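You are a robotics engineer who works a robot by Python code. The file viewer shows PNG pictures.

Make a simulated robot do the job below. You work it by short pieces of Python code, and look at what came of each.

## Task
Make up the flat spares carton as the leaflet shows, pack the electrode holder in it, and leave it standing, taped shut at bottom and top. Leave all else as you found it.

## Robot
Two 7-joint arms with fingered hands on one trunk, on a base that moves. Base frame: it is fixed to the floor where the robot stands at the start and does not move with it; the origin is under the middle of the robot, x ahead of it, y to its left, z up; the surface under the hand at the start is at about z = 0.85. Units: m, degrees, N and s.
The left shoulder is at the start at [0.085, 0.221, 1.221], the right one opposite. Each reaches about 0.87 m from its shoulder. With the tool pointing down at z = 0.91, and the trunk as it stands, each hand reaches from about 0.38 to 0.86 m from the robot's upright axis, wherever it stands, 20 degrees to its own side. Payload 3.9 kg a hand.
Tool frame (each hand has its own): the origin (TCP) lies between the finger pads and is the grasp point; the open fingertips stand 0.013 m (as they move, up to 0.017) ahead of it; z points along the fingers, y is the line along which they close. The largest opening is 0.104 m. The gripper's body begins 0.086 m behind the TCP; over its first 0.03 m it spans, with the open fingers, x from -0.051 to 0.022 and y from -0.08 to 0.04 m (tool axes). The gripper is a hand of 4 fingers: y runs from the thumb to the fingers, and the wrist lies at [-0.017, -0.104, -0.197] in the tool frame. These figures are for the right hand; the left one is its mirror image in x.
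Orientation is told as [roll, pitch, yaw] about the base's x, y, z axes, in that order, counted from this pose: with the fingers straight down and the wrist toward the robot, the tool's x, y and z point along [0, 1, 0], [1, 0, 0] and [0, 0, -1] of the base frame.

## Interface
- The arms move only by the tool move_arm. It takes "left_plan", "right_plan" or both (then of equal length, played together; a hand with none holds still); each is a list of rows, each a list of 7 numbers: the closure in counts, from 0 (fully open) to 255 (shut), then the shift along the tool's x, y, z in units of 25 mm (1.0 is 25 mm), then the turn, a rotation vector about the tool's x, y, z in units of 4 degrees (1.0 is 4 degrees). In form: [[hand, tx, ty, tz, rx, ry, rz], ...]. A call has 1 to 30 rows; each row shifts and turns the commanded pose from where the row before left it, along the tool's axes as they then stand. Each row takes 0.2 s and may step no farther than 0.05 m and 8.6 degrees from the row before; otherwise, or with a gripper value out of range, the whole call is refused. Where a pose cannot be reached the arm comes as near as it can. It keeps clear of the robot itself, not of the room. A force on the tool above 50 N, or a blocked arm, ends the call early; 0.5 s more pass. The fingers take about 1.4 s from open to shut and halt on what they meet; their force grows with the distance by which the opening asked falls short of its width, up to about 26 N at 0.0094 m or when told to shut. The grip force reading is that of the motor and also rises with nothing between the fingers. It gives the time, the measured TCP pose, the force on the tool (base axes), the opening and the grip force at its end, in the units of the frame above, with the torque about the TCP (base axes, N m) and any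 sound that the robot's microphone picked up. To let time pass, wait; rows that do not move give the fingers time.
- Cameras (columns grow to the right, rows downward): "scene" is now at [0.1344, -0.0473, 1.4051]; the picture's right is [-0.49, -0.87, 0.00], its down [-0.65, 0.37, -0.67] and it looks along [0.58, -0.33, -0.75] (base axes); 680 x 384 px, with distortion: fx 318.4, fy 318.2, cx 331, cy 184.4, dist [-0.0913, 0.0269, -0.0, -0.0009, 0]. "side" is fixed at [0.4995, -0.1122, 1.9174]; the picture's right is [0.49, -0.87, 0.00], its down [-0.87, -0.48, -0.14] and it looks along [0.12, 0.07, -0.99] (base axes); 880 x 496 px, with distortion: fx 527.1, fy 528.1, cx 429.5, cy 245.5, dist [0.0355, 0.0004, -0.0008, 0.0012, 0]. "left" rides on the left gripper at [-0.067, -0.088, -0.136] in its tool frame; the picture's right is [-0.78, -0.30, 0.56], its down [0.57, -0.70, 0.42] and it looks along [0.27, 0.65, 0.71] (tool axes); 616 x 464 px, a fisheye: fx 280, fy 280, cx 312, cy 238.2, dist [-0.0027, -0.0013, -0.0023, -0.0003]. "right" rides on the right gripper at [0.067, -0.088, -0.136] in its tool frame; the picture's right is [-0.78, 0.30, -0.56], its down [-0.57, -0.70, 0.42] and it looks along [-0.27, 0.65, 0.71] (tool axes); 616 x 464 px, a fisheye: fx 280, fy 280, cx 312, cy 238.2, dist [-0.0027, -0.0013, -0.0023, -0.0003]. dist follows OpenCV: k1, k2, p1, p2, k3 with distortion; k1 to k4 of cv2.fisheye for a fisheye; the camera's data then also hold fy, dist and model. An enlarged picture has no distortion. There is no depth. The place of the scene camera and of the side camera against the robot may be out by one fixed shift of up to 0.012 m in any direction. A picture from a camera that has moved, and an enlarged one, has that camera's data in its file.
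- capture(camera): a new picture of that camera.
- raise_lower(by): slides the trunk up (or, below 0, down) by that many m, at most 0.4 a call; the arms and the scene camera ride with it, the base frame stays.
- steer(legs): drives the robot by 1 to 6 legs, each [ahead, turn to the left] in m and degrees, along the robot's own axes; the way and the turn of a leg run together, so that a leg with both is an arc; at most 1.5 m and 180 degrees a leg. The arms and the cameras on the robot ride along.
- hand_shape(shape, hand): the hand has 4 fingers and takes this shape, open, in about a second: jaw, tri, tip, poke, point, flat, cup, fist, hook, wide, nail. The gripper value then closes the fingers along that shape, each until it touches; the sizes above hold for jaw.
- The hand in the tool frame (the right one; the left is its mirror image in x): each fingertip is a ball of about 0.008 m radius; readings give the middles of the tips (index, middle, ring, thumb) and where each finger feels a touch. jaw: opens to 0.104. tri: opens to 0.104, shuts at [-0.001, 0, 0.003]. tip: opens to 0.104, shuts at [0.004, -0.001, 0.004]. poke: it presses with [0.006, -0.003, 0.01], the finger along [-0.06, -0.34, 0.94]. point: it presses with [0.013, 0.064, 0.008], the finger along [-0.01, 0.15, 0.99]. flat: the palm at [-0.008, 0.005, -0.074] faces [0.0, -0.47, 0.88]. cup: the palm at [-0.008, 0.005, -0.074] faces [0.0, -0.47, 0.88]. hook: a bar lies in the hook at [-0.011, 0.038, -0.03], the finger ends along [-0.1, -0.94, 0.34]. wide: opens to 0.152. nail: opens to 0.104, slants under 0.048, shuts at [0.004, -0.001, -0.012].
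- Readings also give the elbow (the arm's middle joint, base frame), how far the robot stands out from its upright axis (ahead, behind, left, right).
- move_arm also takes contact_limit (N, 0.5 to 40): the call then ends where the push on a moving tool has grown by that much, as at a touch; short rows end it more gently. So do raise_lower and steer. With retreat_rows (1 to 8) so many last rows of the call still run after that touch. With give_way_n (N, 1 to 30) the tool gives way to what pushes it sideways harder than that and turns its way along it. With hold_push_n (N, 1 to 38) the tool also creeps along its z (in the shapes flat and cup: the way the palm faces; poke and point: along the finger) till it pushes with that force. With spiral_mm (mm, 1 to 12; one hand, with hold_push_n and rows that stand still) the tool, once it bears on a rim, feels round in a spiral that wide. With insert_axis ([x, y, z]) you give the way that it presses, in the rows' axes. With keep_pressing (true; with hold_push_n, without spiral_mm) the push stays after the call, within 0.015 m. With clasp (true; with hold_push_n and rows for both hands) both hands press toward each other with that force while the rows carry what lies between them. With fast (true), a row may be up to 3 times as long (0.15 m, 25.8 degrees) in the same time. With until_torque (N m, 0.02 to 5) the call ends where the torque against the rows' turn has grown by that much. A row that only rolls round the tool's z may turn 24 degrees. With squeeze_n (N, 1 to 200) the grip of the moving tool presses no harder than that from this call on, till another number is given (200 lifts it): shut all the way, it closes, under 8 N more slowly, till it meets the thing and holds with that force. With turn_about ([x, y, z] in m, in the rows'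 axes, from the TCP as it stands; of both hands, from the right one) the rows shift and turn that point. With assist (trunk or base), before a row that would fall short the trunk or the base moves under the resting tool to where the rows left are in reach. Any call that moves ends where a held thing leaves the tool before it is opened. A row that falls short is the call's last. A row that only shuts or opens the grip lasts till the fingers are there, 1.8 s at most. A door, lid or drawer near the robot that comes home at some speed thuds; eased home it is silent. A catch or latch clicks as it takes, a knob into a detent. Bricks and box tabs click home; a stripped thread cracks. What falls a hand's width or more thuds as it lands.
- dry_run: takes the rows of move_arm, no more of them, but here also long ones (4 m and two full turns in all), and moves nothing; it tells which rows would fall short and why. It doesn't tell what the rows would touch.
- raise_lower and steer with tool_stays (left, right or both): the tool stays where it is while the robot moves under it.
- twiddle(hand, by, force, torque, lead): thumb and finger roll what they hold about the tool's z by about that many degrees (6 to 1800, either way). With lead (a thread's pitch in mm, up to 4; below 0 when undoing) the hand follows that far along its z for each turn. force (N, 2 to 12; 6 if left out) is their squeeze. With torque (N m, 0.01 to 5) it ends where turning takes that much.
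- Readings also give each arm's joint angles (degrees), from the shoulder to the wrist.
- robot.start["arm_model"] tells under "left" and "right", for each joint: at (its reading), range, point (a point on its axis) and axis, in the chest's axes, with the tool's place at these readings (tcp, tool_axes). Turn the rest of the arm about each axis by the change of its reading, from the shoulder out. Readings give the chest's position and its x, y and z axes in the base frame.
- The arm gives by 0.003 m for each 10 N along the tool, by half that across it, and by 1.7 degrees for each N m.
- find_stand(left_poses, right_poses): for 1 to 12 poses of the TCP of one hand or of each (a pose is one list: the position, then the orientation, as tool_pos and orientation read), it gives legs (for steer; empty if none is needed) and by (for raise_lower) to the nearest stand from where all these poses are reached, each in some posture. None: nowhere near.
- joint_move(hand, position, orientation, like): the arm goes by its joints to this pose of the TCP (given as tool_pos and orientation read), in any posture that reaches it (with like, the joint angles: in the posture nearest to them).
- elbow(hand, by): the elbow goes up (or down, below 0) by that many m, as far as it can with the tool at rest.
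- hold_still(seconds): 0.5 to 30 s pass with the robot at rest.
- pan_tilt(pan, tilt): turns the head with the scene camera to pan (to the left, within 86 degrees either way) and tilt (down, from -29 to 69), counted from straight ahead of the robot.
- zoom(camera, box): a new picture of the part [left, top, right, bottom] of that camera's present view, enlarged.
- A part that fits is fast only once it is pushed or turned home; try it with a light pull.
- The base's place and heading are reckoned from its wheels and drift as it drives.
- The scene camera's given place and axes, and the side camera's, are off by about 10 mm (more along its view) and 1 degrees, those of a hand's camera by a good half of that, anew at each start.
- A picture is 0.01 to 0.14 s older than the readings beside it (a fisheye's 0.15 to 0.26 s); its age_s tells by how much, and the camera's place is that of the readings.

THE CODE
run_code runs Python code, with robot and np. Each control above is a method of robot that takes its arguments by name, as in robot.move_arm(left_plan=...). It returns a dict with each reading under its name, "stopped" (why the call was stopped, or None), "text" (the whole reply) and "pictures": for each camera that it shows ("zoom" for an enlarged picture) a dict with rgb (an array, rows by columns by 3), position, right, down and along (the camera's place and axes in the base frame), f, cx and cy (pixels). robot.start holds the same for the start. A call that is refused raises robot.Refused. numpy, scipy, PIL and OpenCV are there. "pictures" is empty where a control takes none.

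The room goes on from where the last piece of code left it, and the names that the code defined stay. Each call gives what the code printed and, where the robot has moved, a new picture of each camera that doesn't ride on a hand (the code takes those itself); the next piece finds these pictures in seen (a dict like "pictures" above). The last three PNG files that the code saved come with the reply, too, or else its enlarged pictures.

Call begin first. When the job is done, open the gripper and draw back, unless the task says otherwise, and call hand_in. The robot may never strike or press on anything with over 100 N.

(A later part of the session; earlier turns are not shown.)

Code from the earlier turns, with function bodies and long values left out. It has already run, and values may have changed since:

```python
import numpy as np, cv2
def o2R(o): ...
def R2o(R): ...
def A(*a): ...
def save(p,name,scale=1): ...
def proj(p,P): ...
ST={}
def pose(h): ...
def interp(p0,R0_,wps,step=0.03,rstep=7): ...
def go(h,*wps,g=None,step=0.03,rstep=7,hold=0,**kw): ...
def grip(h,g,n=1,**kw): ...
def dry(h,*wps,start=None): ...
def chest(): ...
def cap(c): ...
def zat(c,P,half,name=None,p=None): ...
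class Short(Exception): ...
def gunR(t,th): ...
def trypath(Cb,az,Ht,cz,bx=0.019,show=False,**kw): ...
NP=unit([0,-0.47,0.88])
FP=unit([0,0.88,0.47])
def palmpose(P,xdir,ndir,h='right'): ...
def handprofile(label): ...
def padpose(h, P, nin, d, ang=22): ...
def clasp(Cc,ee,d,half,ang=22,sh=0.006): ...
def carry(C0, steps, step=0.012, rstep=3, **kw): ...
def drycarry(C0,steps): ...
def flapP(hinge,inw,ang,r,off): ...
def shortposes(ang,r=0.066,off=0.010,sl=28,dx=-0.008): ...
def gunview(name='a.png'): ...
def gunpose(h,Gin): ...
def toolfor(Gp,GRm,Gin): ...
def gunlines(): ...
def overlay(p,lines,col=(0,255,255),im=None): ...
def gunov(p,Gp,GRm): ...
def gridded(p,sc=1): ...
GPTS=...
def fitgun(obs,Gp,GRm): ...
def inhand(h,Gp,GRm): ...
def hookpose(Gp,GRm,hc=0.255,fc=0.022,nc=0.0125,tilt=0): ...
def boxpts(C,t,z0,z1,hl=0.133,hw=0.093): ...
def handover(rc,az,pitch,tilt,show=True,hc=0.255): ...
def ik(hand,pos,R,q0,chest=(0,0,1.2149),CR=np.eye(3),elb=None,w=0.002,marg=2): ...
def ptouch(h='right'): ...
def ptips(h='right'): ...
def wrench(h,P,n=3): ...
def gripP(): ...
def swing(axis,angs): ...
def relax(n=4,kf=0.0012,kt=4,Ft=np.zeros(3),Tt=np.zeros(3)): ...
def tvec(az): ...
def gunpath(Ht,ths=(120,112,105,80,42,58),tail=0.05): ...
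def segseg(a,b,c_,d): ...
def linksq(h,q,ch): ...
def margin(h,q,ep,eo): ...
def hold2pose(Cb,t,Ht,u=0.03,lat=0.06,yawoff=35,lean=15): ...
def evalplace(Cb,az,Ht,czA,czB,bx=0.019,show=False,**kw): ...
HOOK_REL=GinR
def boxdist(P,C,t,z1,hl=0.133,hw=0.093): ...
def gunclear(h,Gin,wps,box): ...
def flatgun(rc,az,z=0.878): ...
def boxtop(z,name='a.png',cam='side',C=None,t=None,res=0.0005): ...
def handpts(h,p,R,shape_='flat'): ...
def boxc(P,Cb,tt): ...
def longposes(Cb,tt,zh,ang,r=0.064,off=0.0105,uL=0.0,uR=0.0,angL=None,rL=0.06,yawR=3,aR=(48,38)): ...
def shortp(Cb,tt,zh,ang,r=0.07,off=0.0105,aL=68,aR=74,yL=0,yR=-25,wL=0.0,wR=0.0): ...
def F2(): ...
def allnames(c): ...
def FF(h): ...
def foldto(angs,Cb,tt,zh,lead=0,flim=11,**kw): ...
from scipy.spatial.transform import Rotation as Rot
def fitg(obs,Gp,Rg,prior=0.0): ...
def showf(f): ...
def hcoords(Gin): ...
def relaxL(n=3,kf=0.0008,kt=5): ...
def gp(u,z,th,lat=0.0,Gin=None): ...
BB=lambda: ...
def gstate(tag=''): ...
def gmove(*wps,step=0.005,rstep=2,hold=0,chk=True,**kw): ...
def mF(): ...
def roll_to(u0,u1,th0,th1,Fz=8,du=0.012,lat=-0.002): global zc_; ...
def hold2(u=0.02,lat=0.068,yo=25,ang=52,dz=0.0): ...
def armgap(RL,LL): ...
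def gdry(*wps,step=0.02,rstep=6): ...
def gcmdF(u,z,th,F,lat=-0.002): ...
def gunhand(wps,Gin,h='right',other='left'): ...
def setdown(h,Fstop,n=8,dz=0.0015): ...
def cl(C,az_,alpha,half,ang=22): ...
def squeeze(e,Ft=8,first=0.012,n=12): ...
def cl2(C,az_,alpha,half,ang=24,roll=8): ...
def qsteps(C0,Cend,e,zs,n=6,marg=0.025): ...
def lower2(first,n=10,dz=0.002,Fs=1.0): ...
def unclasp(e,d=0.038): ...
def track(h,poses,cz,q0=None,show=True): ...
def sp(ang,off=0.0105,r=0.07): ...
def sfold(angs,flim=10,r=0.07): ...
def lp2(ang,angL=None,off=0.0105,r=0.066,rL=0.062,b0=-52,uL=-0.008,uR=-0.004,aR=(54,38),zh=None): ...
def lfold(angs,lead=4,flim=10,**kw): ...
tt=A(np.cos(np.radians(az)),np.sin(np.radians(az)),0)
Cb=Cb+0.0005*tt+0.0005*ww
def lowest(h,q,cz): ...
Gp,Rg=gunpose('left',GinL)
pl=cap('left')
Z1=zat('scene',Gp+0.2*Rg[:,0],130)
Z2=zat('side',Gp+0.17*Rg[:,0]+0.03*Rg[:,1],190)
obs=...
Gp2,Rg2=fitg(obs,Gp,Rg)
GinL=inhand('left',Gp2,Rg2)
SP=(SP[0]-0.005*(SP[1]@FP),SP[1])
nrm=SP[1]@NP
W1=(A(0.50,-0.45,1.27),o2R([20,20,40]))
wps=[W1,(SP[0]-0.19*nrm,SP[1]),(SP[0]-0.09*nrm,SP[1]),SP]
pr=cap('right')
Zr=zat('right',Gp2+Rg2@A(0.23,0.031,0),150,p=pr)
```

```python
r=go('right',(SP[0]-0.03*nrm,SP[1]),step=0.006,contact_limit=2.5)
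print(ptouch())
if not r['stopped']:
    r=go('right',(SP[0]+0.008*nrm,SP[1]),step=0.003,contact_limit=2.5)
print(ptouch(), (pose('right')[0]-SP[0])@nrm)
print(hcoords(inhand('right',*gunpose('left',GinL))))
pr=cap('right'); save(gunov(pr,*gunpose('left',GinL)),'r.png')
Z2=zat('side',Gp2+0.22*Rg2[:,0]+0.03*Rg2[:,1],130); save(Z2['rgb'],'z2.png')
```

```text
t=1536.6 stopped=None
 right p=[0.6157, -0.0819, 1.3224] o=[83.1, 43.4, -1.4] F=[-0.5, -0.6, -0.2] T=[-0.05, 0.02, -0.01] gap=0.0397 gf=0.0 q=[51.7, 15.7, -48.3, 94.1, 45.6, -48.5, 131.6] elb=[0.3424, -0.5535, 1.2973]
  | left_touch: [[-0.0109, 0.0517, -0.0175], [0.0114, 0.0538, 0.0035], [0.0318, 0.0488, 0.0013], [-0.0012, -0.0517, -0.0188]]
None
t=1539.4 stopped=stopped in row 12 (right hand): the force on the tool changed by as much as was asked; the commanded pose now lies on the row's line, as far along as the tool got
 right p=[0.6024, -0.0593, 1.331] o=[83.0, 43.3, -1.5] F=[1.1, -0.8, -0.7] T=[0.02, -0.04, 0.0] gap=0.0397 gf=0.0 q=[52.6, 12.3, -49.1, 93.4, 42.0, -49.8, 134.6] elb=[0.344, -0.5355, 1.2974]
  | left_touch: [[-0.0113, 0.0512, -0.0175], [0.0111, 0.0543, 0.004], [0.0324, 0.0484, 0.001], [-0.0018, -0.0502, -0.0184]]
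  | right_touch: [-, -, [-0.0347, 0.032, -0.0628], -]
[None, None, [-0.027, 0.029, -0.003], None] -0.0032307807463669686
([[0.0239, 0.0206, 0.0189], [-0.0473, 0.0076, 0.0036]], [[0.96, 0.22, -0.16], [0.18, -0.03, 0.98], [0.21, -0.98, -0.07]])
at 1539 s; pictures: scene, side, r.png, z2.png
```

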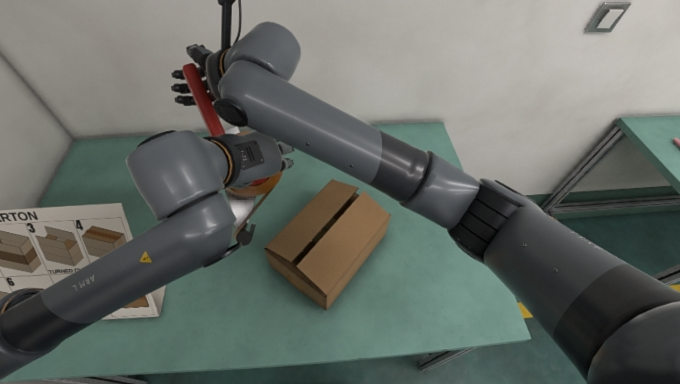

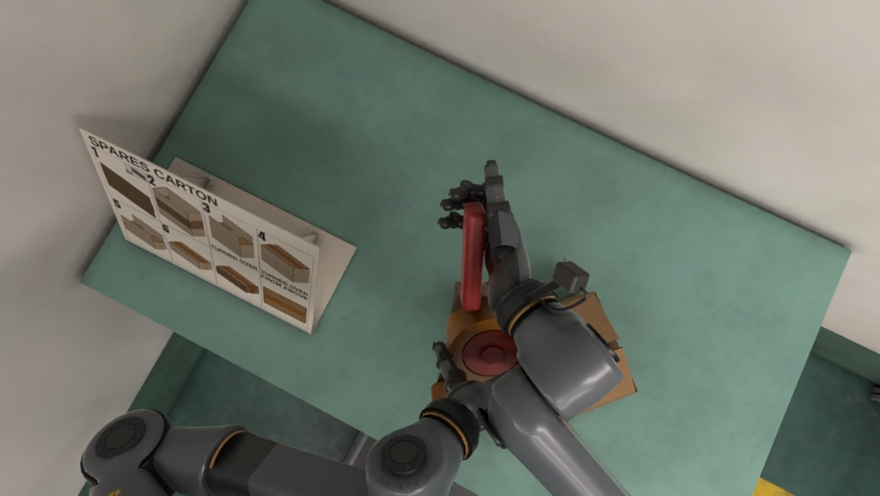

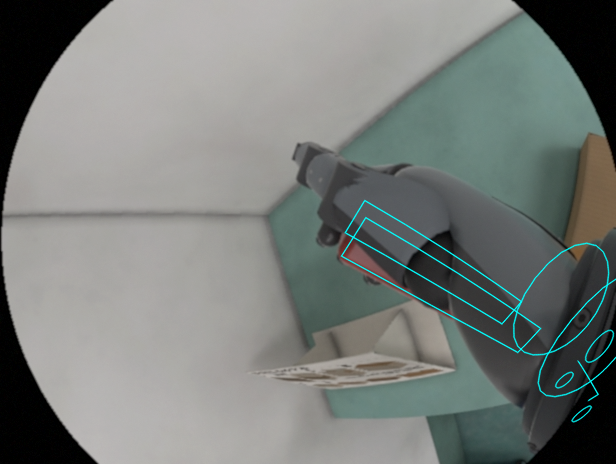

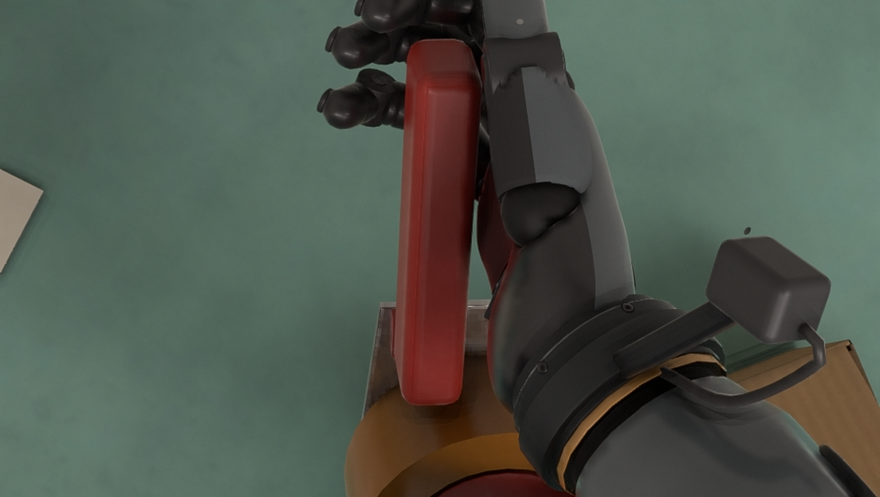

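```python
p_,R_=pose('right'); hh=Rg2[:,0]
go('right',(p_-0.003*nrm,R_),(p_-0.003*nrm-0.010*hh,R_),step=0.003,contact_limit=2.5)
r=go('right',(p_+0.004*nrm-0.010*hh,R_),step=0.002,contact_limit=2.0)
print(ptouch()); print(hcoords(inhand('right',*gunpose('left',GinL))))
grip('right',255,n=3,squeeze_n=200)
print(ptouch()); print(ptips())
```

```text
t=1541.7 stopped=None
 right p=[0.5967, -0.0643, 1.3245] o=[83.0, 43.3, -1.7] F=[0.1, -0.6, 1.0] T=[-0.02, 0.0, 0.0] gap=0.0397 gf=0.1 q=[50.9, 13.2, -49.3, 95.3, 41.2, -49.9, 134.7] elb=[0.3387, -0.5395, 1.2904]
  | left_touch: [[-0.0106, 0.0506, -0.0179], [0.0117, 0.0538, 0.0035], [0.0318, 0.0478, 0.0016], [-0.0016, -0.0514, -0.0189]]
t=1543.0 stopped=stopped in row 3 (right hand): the force on the tool changed by as much as was asked; the commanded pose now lies on the row's line, as far along as the tool got
 right p=[0.5952, -0.0623, 1.3247] o=[83.1, 43.3, -1.5] F=[1.5, -0.7, 0.1] T=[0.02, -0.02, 0.11] gap=0.0397 gf=0.0 q=[50.9, 12.8, -49.3, 95.3, 40.8, -50.1, 134.9] elb=[0.339, -0.5373, 1.2941]
  | left_touch: [[-0.0111, 0.0519, -0.018], [0.0116, 0.0547, 0.0039], [0.0321, 0.0478, 0.0013], [-0.0023, -0.0509, -0.0188]]
  | right_touch: [-, -, [-0.0362, 0.0334, -0.0618], -]
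[None, None, [-0.028, 0.031, -0.003], None]
([[0.0339, 0.0219, 0.0215], [-0.0373, 0.0089, 0.0057]], [[0.96, 0.22, -0.16], [0.17, -0.03, 0.98], [0.21, -0.97, -0.07]])
t=1544.1 stopped=None
 right p=[0.5954, -0.0618, 1.3245] o=[83.1, 43.3, -1.5] F=[1.6, -0.2, 0.3] T=[0.02, -0.04, 0.08] gap=0.0276 gf=22.9 q=[50.9, 12.8, -49.3, 95.2, 40.9, -50.0, 134.8] elb=[0.3394, -0.5389, 1.2912]
  | left_mean force: [-1.43, 0.4, -3.31]
  | left_touch: [[-0.0113, 0.0513, -0.0179], [0.0109, 0.0547, 0.0043], [0.0314, 0.0477, 0.0019], [-0.0015, -0.0512, -0.0194]]
  | right_mean force: [1.16, -0.17, -0.08]
  | right_touch: [[0.0119, 0.0242, -0.0287], [-0.0121, 0.0321, -0.0557], [-0.0346, 0.03, -0.0623], [0.029, 0.0043, -0.0591]]
[[0.02, 0.038, 0.031], [-0.004, 0.033, 0.003], [-0.027, 0.028, -0.001], [0.037, 0.006, 0.013]]
[[0.018, 0.039, 0.038], [-0.003, 0.026, 0.036], [-0.025, 0.043, 0.038], [0.058, 0.053, 0.008]]
at 1544 s; pictures: scene, side
```

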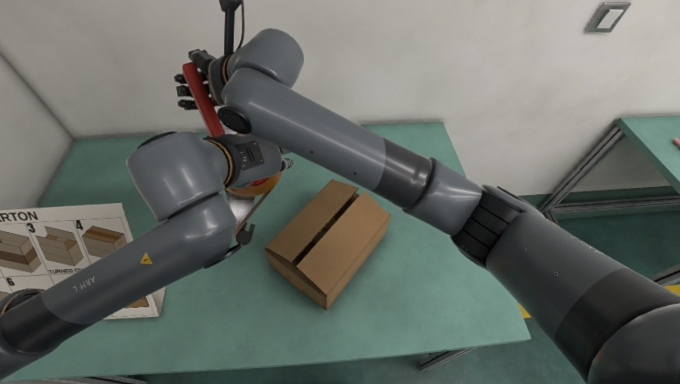

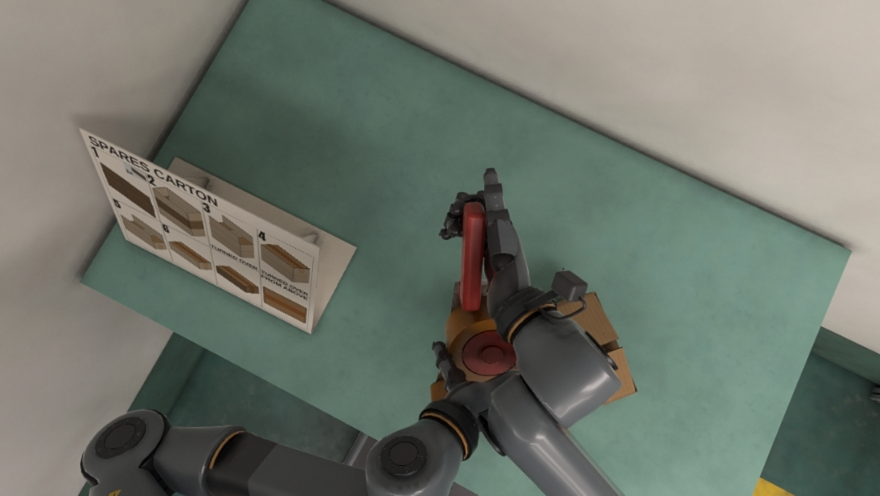

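```python
relax(4); print(ptips()); print(ST['right_gripper_force'])
print(hcoords(inhand('right',*gunpose('left',GinL))))
Z2=zat('side',Gp2+0.24*Rg2[:,0]+0.03*Rg2[:,1],110); save(Z2['rgb'],'z2.png')
Z1=zat('scene',Gp2+0.24*Rg2[:,0]+0.03*Rg2[:,1],80); save(Z1['rgb'],'z1.png')
```

```text
F [ 1.7  1.9 -0.9] T [ 0.09 -0.02 -0.1 ] [[0.019, 0.035, 0.031], [-0.002, 0.019, 0.027], [-0.027, 0.025, -0.002], [0.038, 0.001, 0.014]]
F [1.5 2.  1.2] T [ 0.09  0.21 -0.17] [[0.017, 0.019, 0.03], [-0.001, 0.013, 0.026], [-0.025, 0.021, -0.002], [0.037, -0.0, 0.013]]
F [-0.1  0.4  0.6] T [ 0.14  0.35 -0.26] [[0.018, 0.015, 0.03], [-0.002, 0.01, 0.026], [-0.022, 0.008, 0.02], [0.037, -0.002, 0.014]]
F [1.  1.3 1.1] T [ 0.03  0.29 -0.2 ] [[0.017, 0.012, 0.03], [-0.002, 0.007, 0.024], [-0.021, 0.005, 0.019], [0.036, -0.003, 0.014]]
[[0.017, 0.012, 0.035], [-0.003, 0.007, 0.03], [-0.022, 0.005, 0.024], [0.059, 0.052, 0.009]]
26.1
([[0.0303, 0.0188, 0.0193], [-0.0392, 0.0023, -0.0001]], [[0.94, 0.28, -0.2], [0.22, -0.04, 0.97], [0.26, -0.96, -0.1]])
at 1552 s; pictures: scene, side, z2.png, z1.png
```

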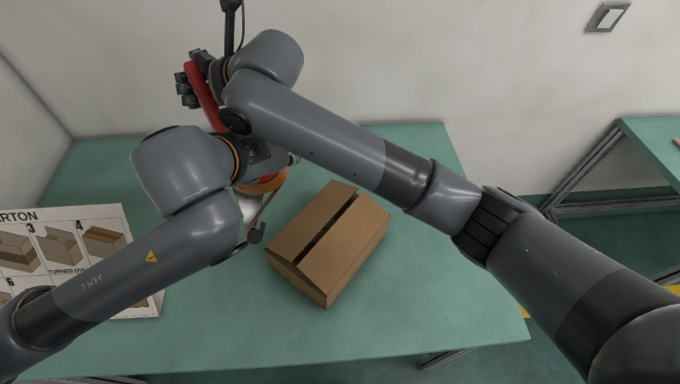

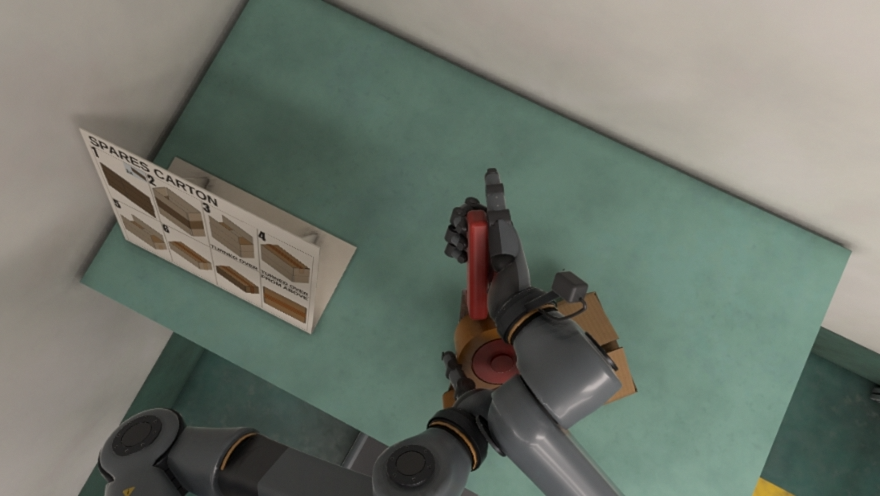

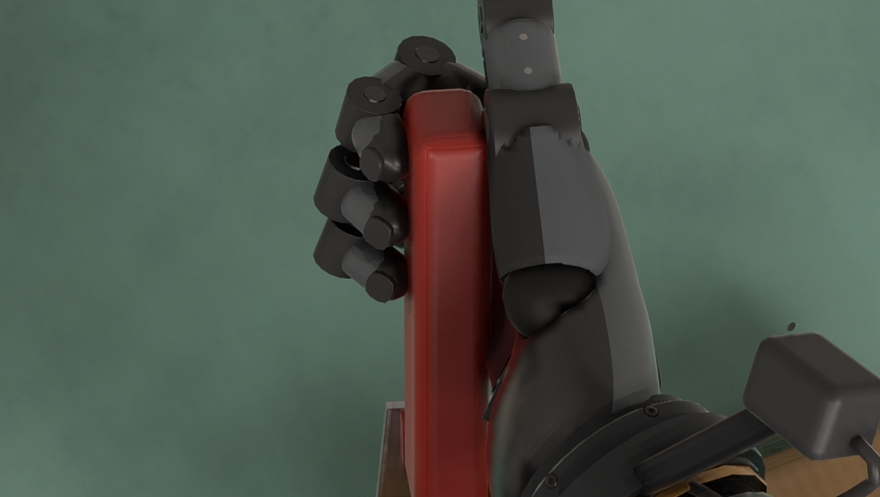

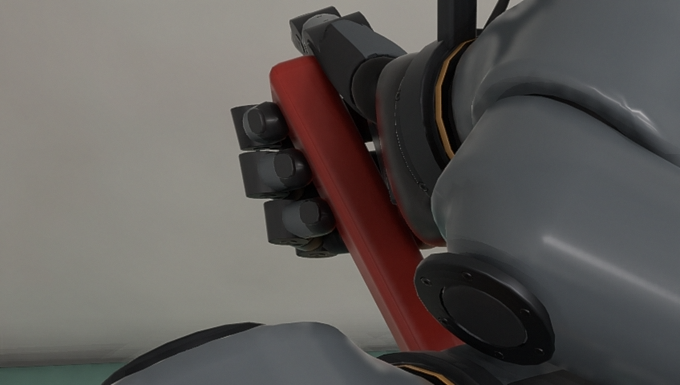

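```python
Rr_=pose('right')[1]
print('about f'); swing(Rr_@FP,[3,5,-3,-5,0])
print('about n'); swing(Rr_@NP,[3,-3,0])
relax(2); print(ptips())
print(hcoords(inhand('right',*gunpose('left',GinL))))
```

```text
about f
3 F [-0.6  0.3  2.8] T(x,f,n) [ 0.02  0.66 -0.26] [[0.016, 0.01, 0.03], [-0.002, 0.005, 0.024], [-0.02, 0.004, 0.019], [0.036, -0.002, 0.012]]
5 F [0.3 1.1 1.7] T(x,f,n) [ 0.12  0.91 -0.26] [[0.018, 0.01, 0.03], [-0.002, 0.004, 0.024], [-0.021, 0.003, 0.019], [0.037, -0.002, 0.012]]
-3 F [ 2.5  1.6 -2.9] T(x,f,n) [ 0.12 -0.46 -0.09] [[0.017, 0.01, 0.03], [-0.002, 0.005, 0.025], [-0.021, 0.003, 0.019], [0.035, -0.005, 0.012]]
t=1559.7 stopped=None
 left p=[0.5071, -0.2235, 1.2273] o=[37.8, -1.4, -56.6] F=[-4.5, 1.0, -2.6] T=[0.36, -0.01, 0.12] gap=0.096 gf=25.9 q=[17.4, 40.0, -44.4, 139.1, 4.9, -79.1, -2.6] elb=[0.1921, 0.0755, 1.2383]
  | left_touch: [[-0.0105, 0.0518, -0.0155], [0.0099, 0.0535, 0.004], [0.031, 0.05, 0.002], [-0.0006, -0.0503, -0.0192]]
  | left hand out of reach, approached as far as the arm can: row 3 (row 3: the arm would meet the other arm; short by 0.003 m and 1.0 degrees)
  | right_touch: [[0.0092, -0.0022, -0.0433], [-0.0101, -0.0028, -0.0498], [-0.0292, -0.0012, -0.0575], [0.025, -0.0053, -0.0656]]
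Traceback (most recent call last):
  File "code248", line 2, in <module>
    print('about f'); swing(Rr_@FP,[3,5,-3,-5,0])
                      ~~~~~^^^^^^^^^^^^^^^^^^^^^^
  File "code87", line 11, in swing
    Q=Rax(axis,a); go('left',(P+Q@(pl-P),Q@Rl),step=0.004,rstep=1.5,quiet=True)
                   ~~^^^^^^^^^^^^^^^^^^^^^^^^^^^^^^^^^^^^^^^^^^^^^^^^^^^^^^^^^^
  File "code34", line 25, in play
    if strict and bad(r) and not('changed by as much' in (r.get('stopped') or '')): raise Short('stopped')
                                                                                    ^^^^^^^^^^^^^^^^^^^^^^
Short: stopped
at 1560 s; pictures: scene, side
```

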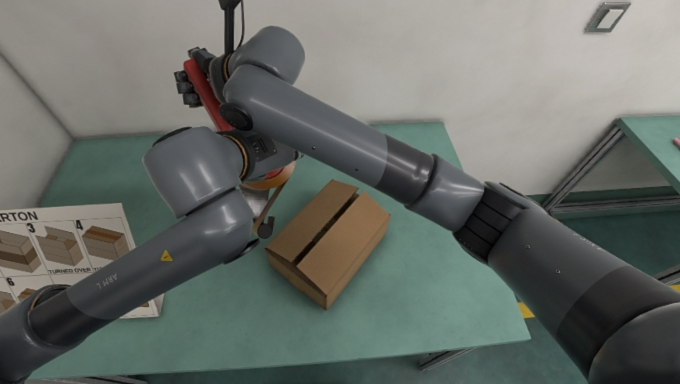

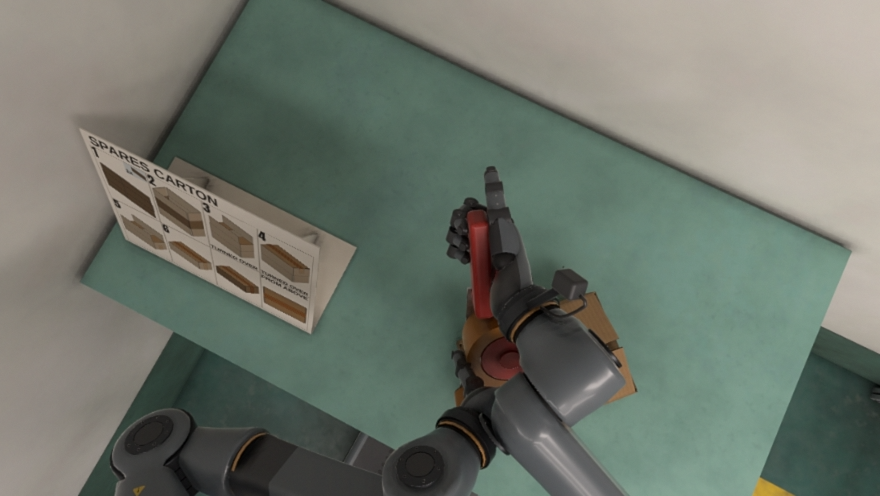

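```python
swing(Rr_@FP,[4.2])
print('about n'); 
try: swing(Rr_@NP,[2.5,-2,0])
except Short as e: print(e)
relaxL(3); print(ptips(),ptouch())
print(hcoords(inhand('right',*gunpose('left',GinL))))
```

```text
4.2 F [ 0.9  0.6 -1.1] T(x,f,n) [ 0.01 -0.02 -0.09] [[0.017, 0.007, 0.029], [-0.003, 0.004, 0.024], [-0.021, 0.003, 0.019], [0.035, -0.005, 0.012]]
about n
2.5 F [ 1.1  0.8 -0.6] T(x,f,n) [-0.11 -0.07  0.17] [[0.017, 0.007, 0.03], [-0.001, 0.003, 0.024], [-0.021, 0.001, 0.018], [0.034, -0.006, 0.013]]
-2 F [1.5 2.1 0.1] T(x,f,n) [ 0.11  0.17 -0.4 ] [[0.017, 0.007, 0.029], [-0.002, 0.004, 0.024], [-0.021, 0.001, 0.02], [0.033, -0.005, 0.012]]
0 F [2.5 2.7 0.1] T(x,f,n) [ 0.    0.04 -0.05] [[0.017, 0.007, 0.03], [-0.002, 0.004, 0.025], [-0.02, 0.001, 0.019], [0.034, -0.006, 0.012]]
L F [-3.  -1.3 -3.3] T [ 0.08 -0.24  0.24] | R F [3.3 0.9 0.4] T [0.07, -0.08, 0.12]
L F [ 1.2  1.2 -1.2] T [ 0.1   0.05 -0.02] | R F [-1.6 -1.3 -0.1] T [0.16, -0.15, -0.08]
L F [ 1.1  0.7 -0.4] T [ 0.18  0.03 -0.05] | R F [-0.9 -0.7 -0.1] T [0.29, -0.2, -0.08]
[[0.015, 0.006, 0.034], [-0.003, 0.002, 0.029], [-0.022, 0.001, 0.023], [0.058, 0.053, 0.008]] [[0.017, 0.005, 0.03], [-0.003, 0.003, 0.024], [-0.021, 0.001, 0.02], [0.032, -0.007, 0.012]]
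([[0.0294, 0.0165, 0.0183], [-0.0404, 0.0015, -0.0013]], [[0.94, 0.27, -0.19], [0.2, -0.02, 0.98], [0.26, -0.96, -0.08]])
at 1572 s; pictures: scene, side
```

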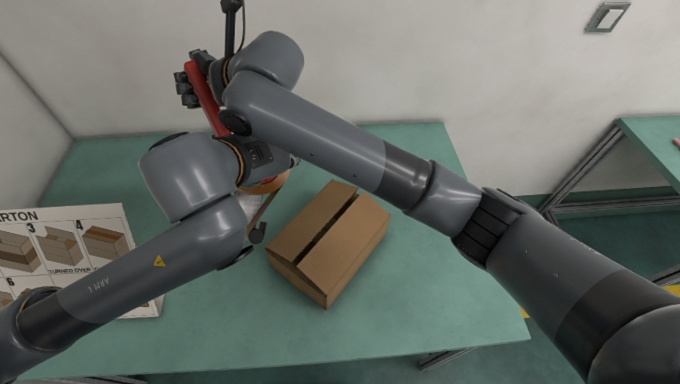

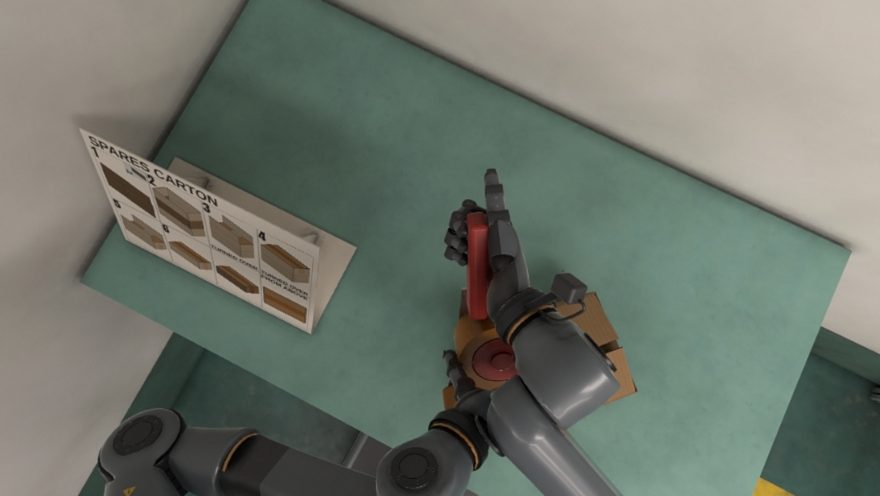

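```python
Gp,Rg=gunpose('left',GinL); GinR=inhand('right',Gp,Rg); LHo=pose('left'); print(GinR)
grip('left',130,n=2,squeeze_n=8)
print(ptips())
grip('left',20,n=3)
print(ptips(),ptouch())
pl=cap('left'); save(gunov(pl,*gunpose('right',GinR)),'l.png')
```

```text
(array([-0.2644, -0.0181, -0.12  ]), array([[ 0.943 ,  0.2747, -0.1876],
       [ 0.0529,  0.4331,  0.8998],
       [ 0.3284, -0.8585,  0.3939]]))
t=1573.8 stopped=None
 left p=[0.5012, -0.2154, 1.2225] o=[39.3, 2.0, -59.0] F=[2.6, -1.7, -1.8] T=[0.02, 0.02, -0.25] gap=0.109 gf=9.1 q=[17.2, 42.2, -45.0, 140.4, 6.1, -79.7, -5.4] elb=[0.1923, 0.0827, 1.2447]
  | left_mean force: [1.69, -0.13, -1.09]
  | left_touch: [[-0.0098, 0.0464, -0.014], [0.0106, 0.0503, 0.0043], -, [0.0007, -0.0539, -0.0194]]
  | right_mean force: [-1.54, 0.24, -0.16]
  | right_touch: [[0.0088, -0.0037, -0.0446], [-0.01, -0.0042, -0.0516], [-0.0291, -0.0029, -0.057], [0.0251, -0.0069, -0.0671]]
[[0.015, 0.006, 0.034], [-0.003, 0.002, 0.029], [-0.022, 0.001, 0.023], [0.058, 0.053, 0.008]]
t=1576.5 stopped=None
 left p=[0.5007, -0.2141, 1.2225] o=[39.4, 1.8, -58.7] F=[-0.2, -0.2, 0.0] T=[0.01, 0.0, -0.02] gap=0.1396 gf=0.1 q=[17.1, 42.2, -45.0, 140.3, 5.9, -79.7, -5.2] elb=[0.1923, 0.0827, 1.2447]
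  | left_mean force: [0.12, -0.73, -0.58]
  | right_mean force: [-0.18, 0.74, -0.11]
  | right_touch: [[0.0089, -0.0034, -0.0462], [-0.01, -0.0041, -0.051], [-0.0294, -0.0028, -0.0566], [0.0238, -0.0083, -0.0675]]
[[0.015, 0.005, 0.034], [-0.003, 0.002, 0.029], [-0.022, 0.001, 0.023], [0.058, 0.053, 0.008]] [[0.017, 0.006, 0.028], [-0.002, 0.003, 0.025], [-0.021, 0.001, 0.019], [0.032, -0.009, 0.012]]
at 1577 s; pictures: scene, side, l.png
```

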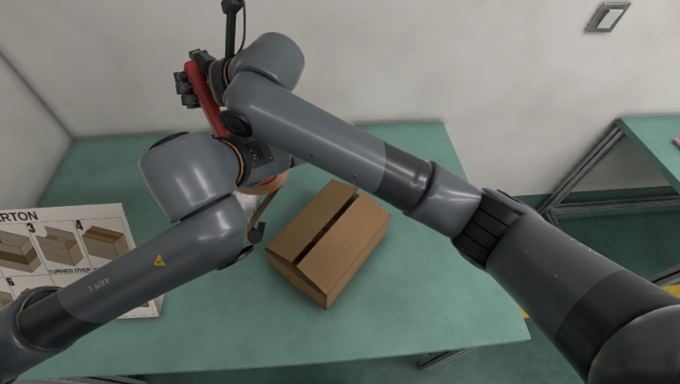

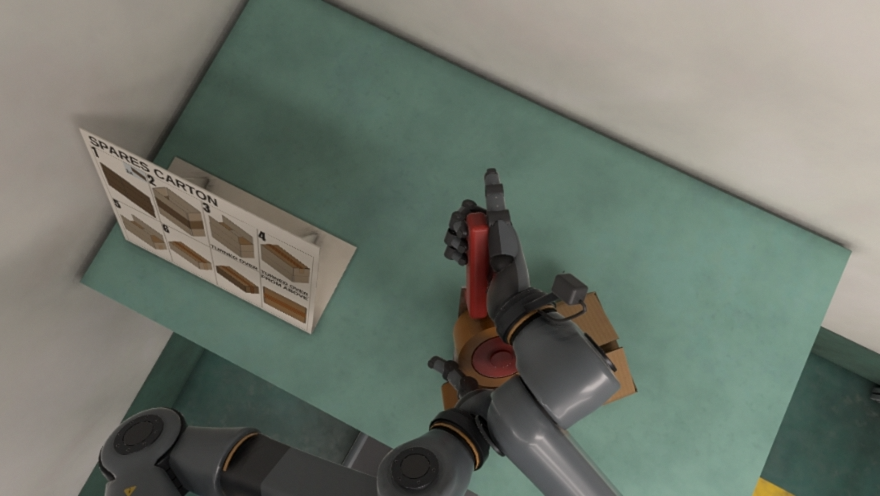

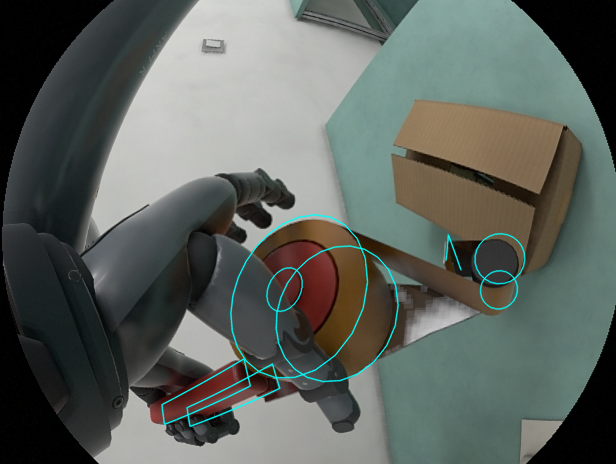

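```python
zl_=pose('left')[1][:,2]; Gp,Rg=gunpose('right',GinR); hh=Rg[:,0]
p_,R_=pose('right')
w_a=(p_+0.055*zl_+0.035*hh,R_); w_b=(w_a[0]+0.065*zl_+0.07*hh,R_)
print(gunhand([w_a,w_b],GinR)); gunclear('right',GinR,[w_a,w_b],(Cb,tt,0.99)); dry('right',w_a,w_b)
go('right',w_a,step=0.008,contact_limit=4)
go('right',w_b,step=0.015)
far=pose('right')
Gp,Rg=gunpose('right',GinR); print(Gp)
pl=cap('left'); save(gunov(pl,Gp,Rg),'l.png')
```

```text
[0.022 0.028 0.036 0.046 0.057 0.067 0.076 0.082 0.088 0.096 0.104 0.113]
gun clearance: box 0.117 leaflet 0.178 lowest 1.100
4 rows: right hand would fall short: row 4 (row 4: the arm is stretched; short by 0.013 m and 0.0 degrees; no clear posture reaches the last pose from here; it does with the base 0.1 m ahead and 0.0 to the left; with assist the robot looks for a place from which the rows are in reach)
right fingertips at the last pose, as now bent (base frame): [[0.731, -0.018, 1.309], [0.719, -0.025, 1.296], [0.707, -0.033, 1.282], [0.799, -0.015, 1.303]]
t=1579.6 stopped=None
 right p=[0.6491, -0.0278, 1.3033] o=[84.4, 42.8, -0.7] F=[0.0, 0.1, 1.2] T=[0.54, -0.36, 0.04] gap=0.0033 gf=25.9 q=[59.6, 7.5, -52.3, 75.8, 48.4, -39.3, 129.1] elb=[0.3584, -0.4985, 1.3225]
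  | right_touch: [[0.0086, -0.0041, -0.0451], [-0.0095, -0.0039, -0.0511], [-0.0293, -0.0021, -0.0574], [0.0243, -0.0081, -0.0675]]
Traceback (most recent call last):
  File "code251", line 6, in <module>
    go('right',w_b,step=0.015)
    ~~^^^^^^^^^^^^^^^^^^^^^^^^
  File "code34", line 19, in play
    if not nocheck: check(PP)
                    ~~~~~^^^^
  File "code34", line 11, in check
    if 'every row is in reach' not in r['text']: raise Short(r['text'].split('\n')[0])
                                                 ^^^^^^^^^^^^^^^^^^^^^^^^^^^^^^^^^^^^^
Short: right hand would fall short: row 7 (row 7: the arm is stretched; short by 0.01 m and 0.0 degrees; no clear posture reaches the last pose from here; it does with the base 0.1 m ahead and 0.0 to the left; with assist the robot looks for a place from which the rows are in reach)
at 1580 s; pictures: scene, side
```

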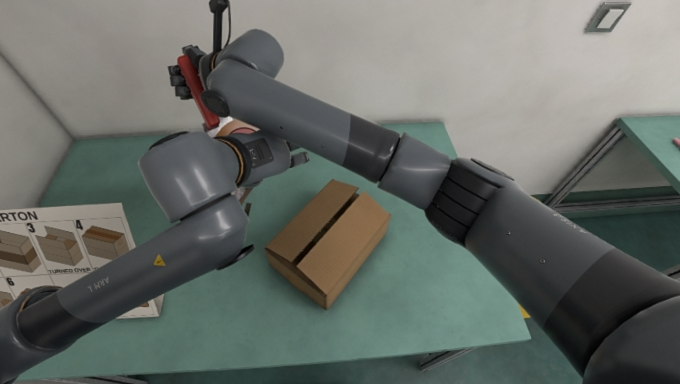

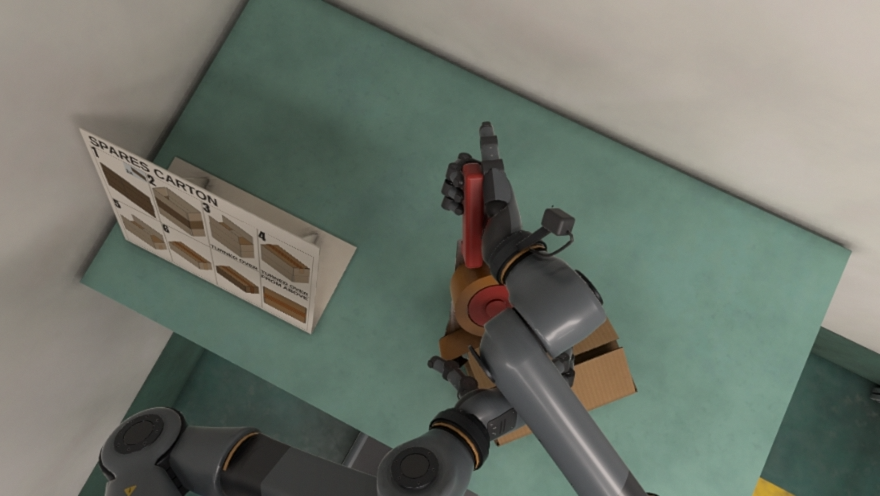

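```python
p_,R_=pose('right')
w_b=(p_+0.05*zl_+0.03*hh,R_)
Gp,Rg=gunpose('right',GinR)
Rgt=gunR(tt,100)
def slerpR(Ra,Rb,s): return Rot.from_rotvec(s*Rot.from_matrix(Rb@Ra.T).as_rotvec()).as_matrix()@Ra
print(np.degrees(Rot.from_matrix(Rgt@Rg.T).magnitude()), Gp)
w_c=toolfor(A(0.60,-0.22,1.08),slerpR(Rg,Rgt,0.4),GinR)
w_d=toolfor(A(0.66,-0.38,1.06),slerpR(Rg,Rgt,0.85),GinR)
w_e=gp(-0.20,1.03,100)
wps=[w_b,w_c,w_d,w_e]
print(gunhand(wps,GinR)); gunclear('right',GinR,wps,(Cb,tt,0.99)); dry('right',*wps)
track('right',interp(*pose('right'),wps,0.05,12),chest()[0][2]);
```

```text
52.47988350555328 [ 0.4633 -0.1708  1.1311]
[0.071 0.084 0.095 0.105 0.11  0.111 0.113 0.113 0.114 0.115 0.116 0.118 0.118 0.118 0.115 0.113 0.112 0.112 0.114 0.118 0.122 0.128 0.134 0.141
 0.148 0.156 0.164 0.172 0.181 0.19  0.201 0.212 0.222 0.231 0.241 0.25  0.26  0.271]
gun clearance: box 0.049 leaflet 0.193 lowest 1.018
10 rows: every row is in reach
right fingertips at the last pose, as now bent (base frame): [[0.72, -0.514, 1.314], [0.719, -0.51, 1.296], [0.718, -0.507, 1.276], [0.78, -0.508, 1.35]]
right 1.4554 [(27, None), (25, None), (32, None), (36, None), (34, None), (35, None), (35, None), (35, None), (35, None), (35, None), (36, None), (31, None), (20, None)] [ 65.   4. -55.  65.  56. -34. 125.] [ 59.  18.  43.  22.  91. -95.  12.]
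at 1580 s; pictures: scene, side
```

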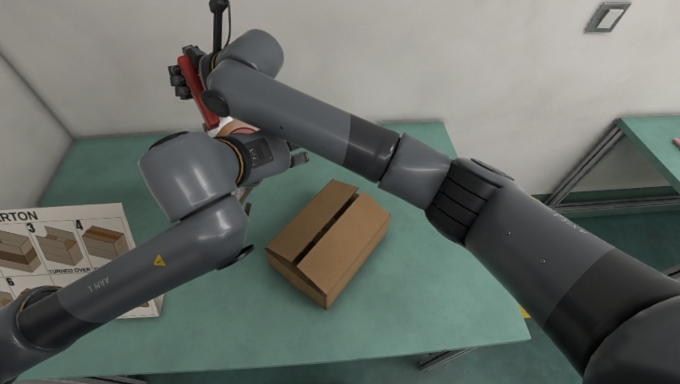

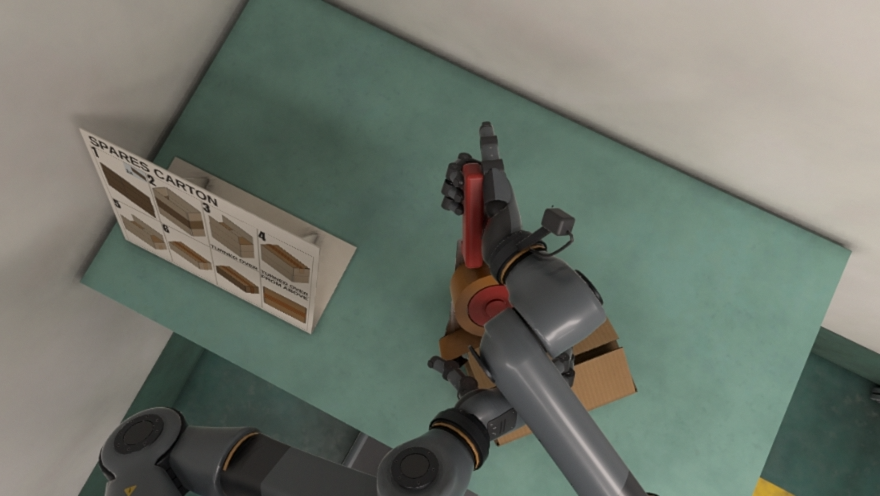

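```python
far=w_b
w_e=gp(-0.16,1.045,96)
go('right',w_b,w_c,w_d,w_e,step=0.02,rstep=4)
Gp,Rg=gunpose('right',GinR)
Z1=zat('scene',Gp+0.13*Rg[:,0]+0.03*Rg[:,1],140); Z2=zat('side',Gp+0.1*Rg[:,0]+0.03*Rg[:,1],120)
save(gunov(Z1,Gp,Rg),'z1.png'); save(gunov(Z2,Gp,Rg),'z2.png')
pl=cap('left'); save(gunov(pl,Gp,Rg),'l.png')
print(ptips())
```

```text
t=1586.1 stopped=None
 right p=[0.6645, -0.4353, 1.3435] o=[114.3, 0.6, 24.4] F=[-0.6, -0.2, -4.2] T=[0.22, 0.12, 0.06] gap=0.0024 gf=25.7 q=[34.8, 24.7, 1.9, 66.3, 128.8, -72.8, 23.1] elb=[0.2919, -0.634, 1.2618]
  | right_touch: [[0.0084, -0.0047, -0.0462], [-0.0107, -0.0049, -0.0521], [-0.029, -0.0023, -0.0556], [0.0223, -0.0097, -0.0689]]
[[0.015, 0.004, 0.034], [-0.003, 0.001, 0.029], [-0.022, 0.001, 0.023], [0.058, 0.053, 0.008]]
at 1586 s; pictures: scene, side, z1.png, z2.png, l.png
```

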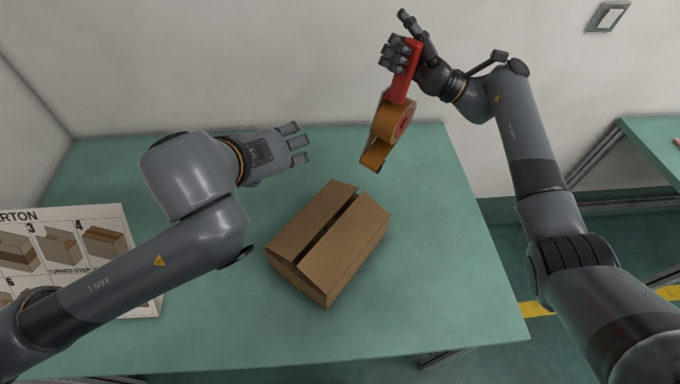

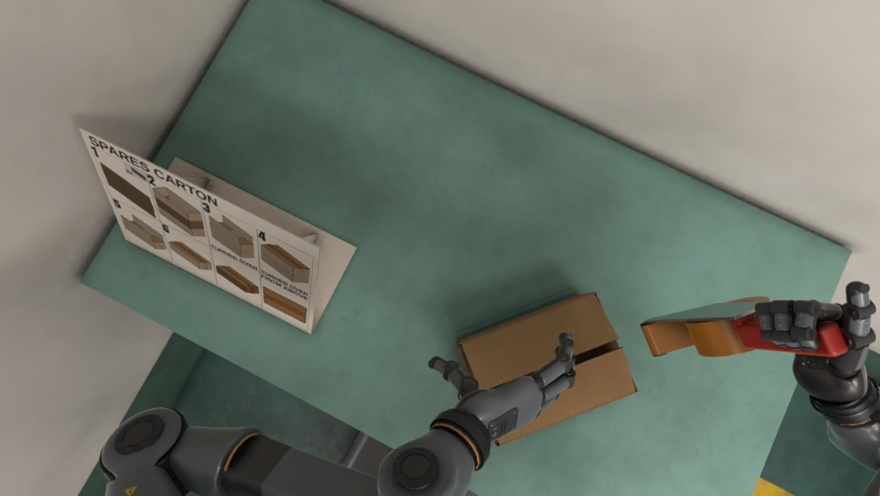

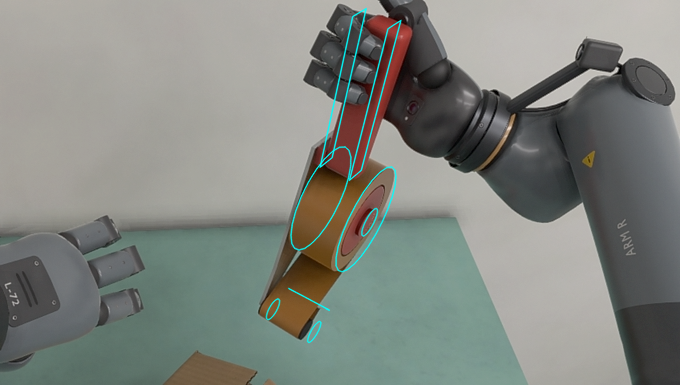

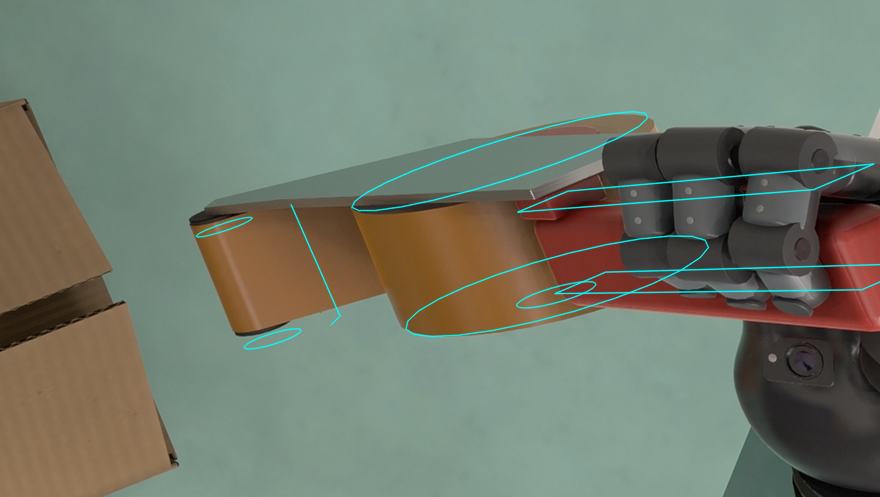

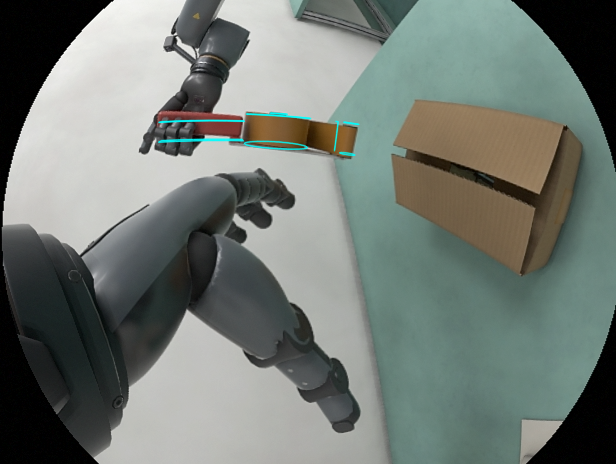

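```python
Zl=zat('left',Gp+0.14*Rg[:,0]+0.03*Rg[:,1],125,p=pl)
save(Z1['rgb'],'z1.png'); save(Z2['rgb'],'z2.png'); save(Zl['rgb'],'l.png')
for k in GPTS:
    P_=Gp+Rg@np.array(GPTS[k]); print(k,proj(Z1,P_).round(0),proj(Z2,P_).round(0),proj(Zl,P_).round(0))
```

```text
rt [314. 332.] [272. 338.] [536. 371.]
rb [273. 309.] [224. 227.] [527. 432.]
he [394.  24.] [892. 276.] [155. 344.]
hf [355. 175.] [580. 282.] [338. 363.]
pc [341. 126.] [654. 129.] [319. 409.]
bt [329. 310.] [340. 316.] [512. 369.]
bb [288. 288.] [291. 204.] [505. 426.]
hub [369. 222.] [555. 294.] [403. 352.]
hb [359.  12.] [844. 176.] [162. 388.]
at 1586 s; pictures: z1.png, z2.png, l.png
```

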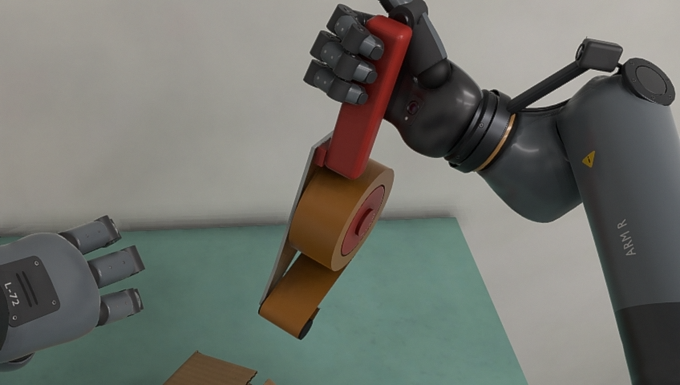

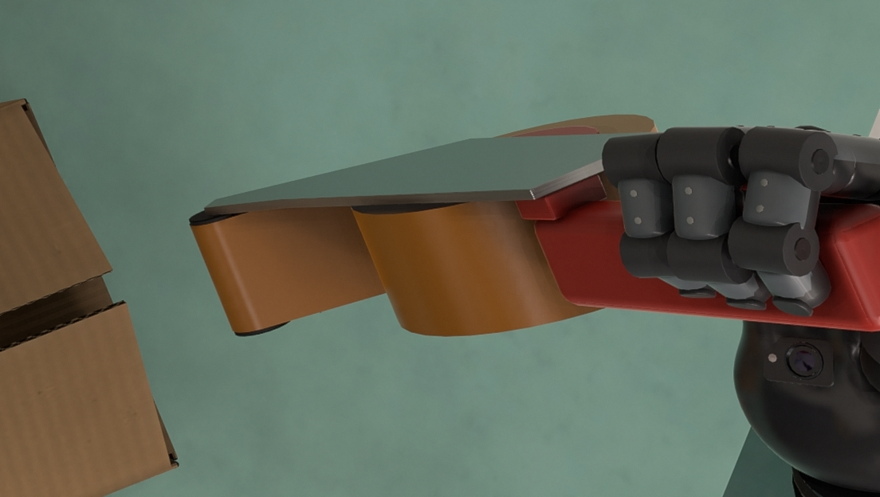

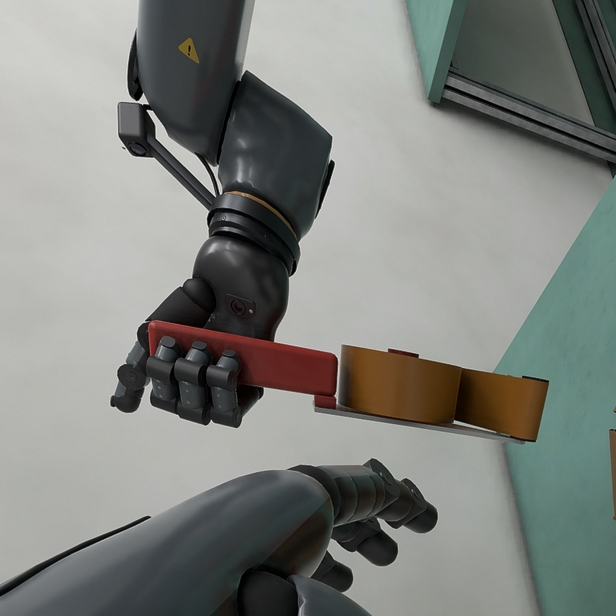

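```python
obs=[(Z1,'rt',(305,329)),(Z1,'hub',(367,223)),(Z1,'he',(408,30)),(Z1,'hf',(358,177)),
     (Z2,'rt',(262,326)),(Z2,'rb',(217,217)),(Z2,'hf',(588,303)),
     (Zl,'rt',(535,378)),(Zl,'rb',(523,437)),(Zl,'hub',(404,352)),(Zl,'hf',(337,355)),(Zl,'he',(150,322))]
Gp2,Rg2=fitg(obs,Gp,Rg)
GinR=inhand('right',Gp2,Rg2); print(GinR, hcoords(GinR))
save(gunov(Z1,Gp2,Rg2),'z1.png'); save(gunov(Z2,Gp2,Rg2),'z2.png'); save(gunov(Zl,Gp2,Rg2),'l.png')
gstate()
```

```text
res mm [[2.7, 0.5], [1.3, -0.2], [1.5, -0.3], [0.6, 0.0], [-0.0, 0.7], [-0.5, -0.3], [-2.5, -1.6], [0.5, 0.7], [0.1, 1.5], [-0.6, -0.9], [-0.2, 1.5], [-0.4, -0.2]] d [1.6 6.4 3. ] rot [ 3.2 -2.6  0.6]
(array([-0.2637, -0.0141, -0.1141]), array([[ 0.9541,  0.2718, -0.126 ],
       [-0.0101,  0.4498,  0.8931],
       [ 0.2994, -0.8508,  0.4319]])) ([[0.0332, 0.003, 0.0229], [-0.0374, -0.0068, 0.003]], [[0.95, 0.27, -0.13], [0.13, -0.0, 0.99], [0.27, -0.96, -0.04]])
 u -0.1551 lat 0.0001 z 1.0564 th 96.2 roll 3.1 yaw 0.4 | F [ 0.3  0.5 -0.1] Tg [-0.09 -0.04  0.09] | L [-0.5 -0.5 -0.3] ix [0.004, 0.034] [0.001, 0.023]
at 1586 s; pictures: z1.png, z2.png, l.png
```

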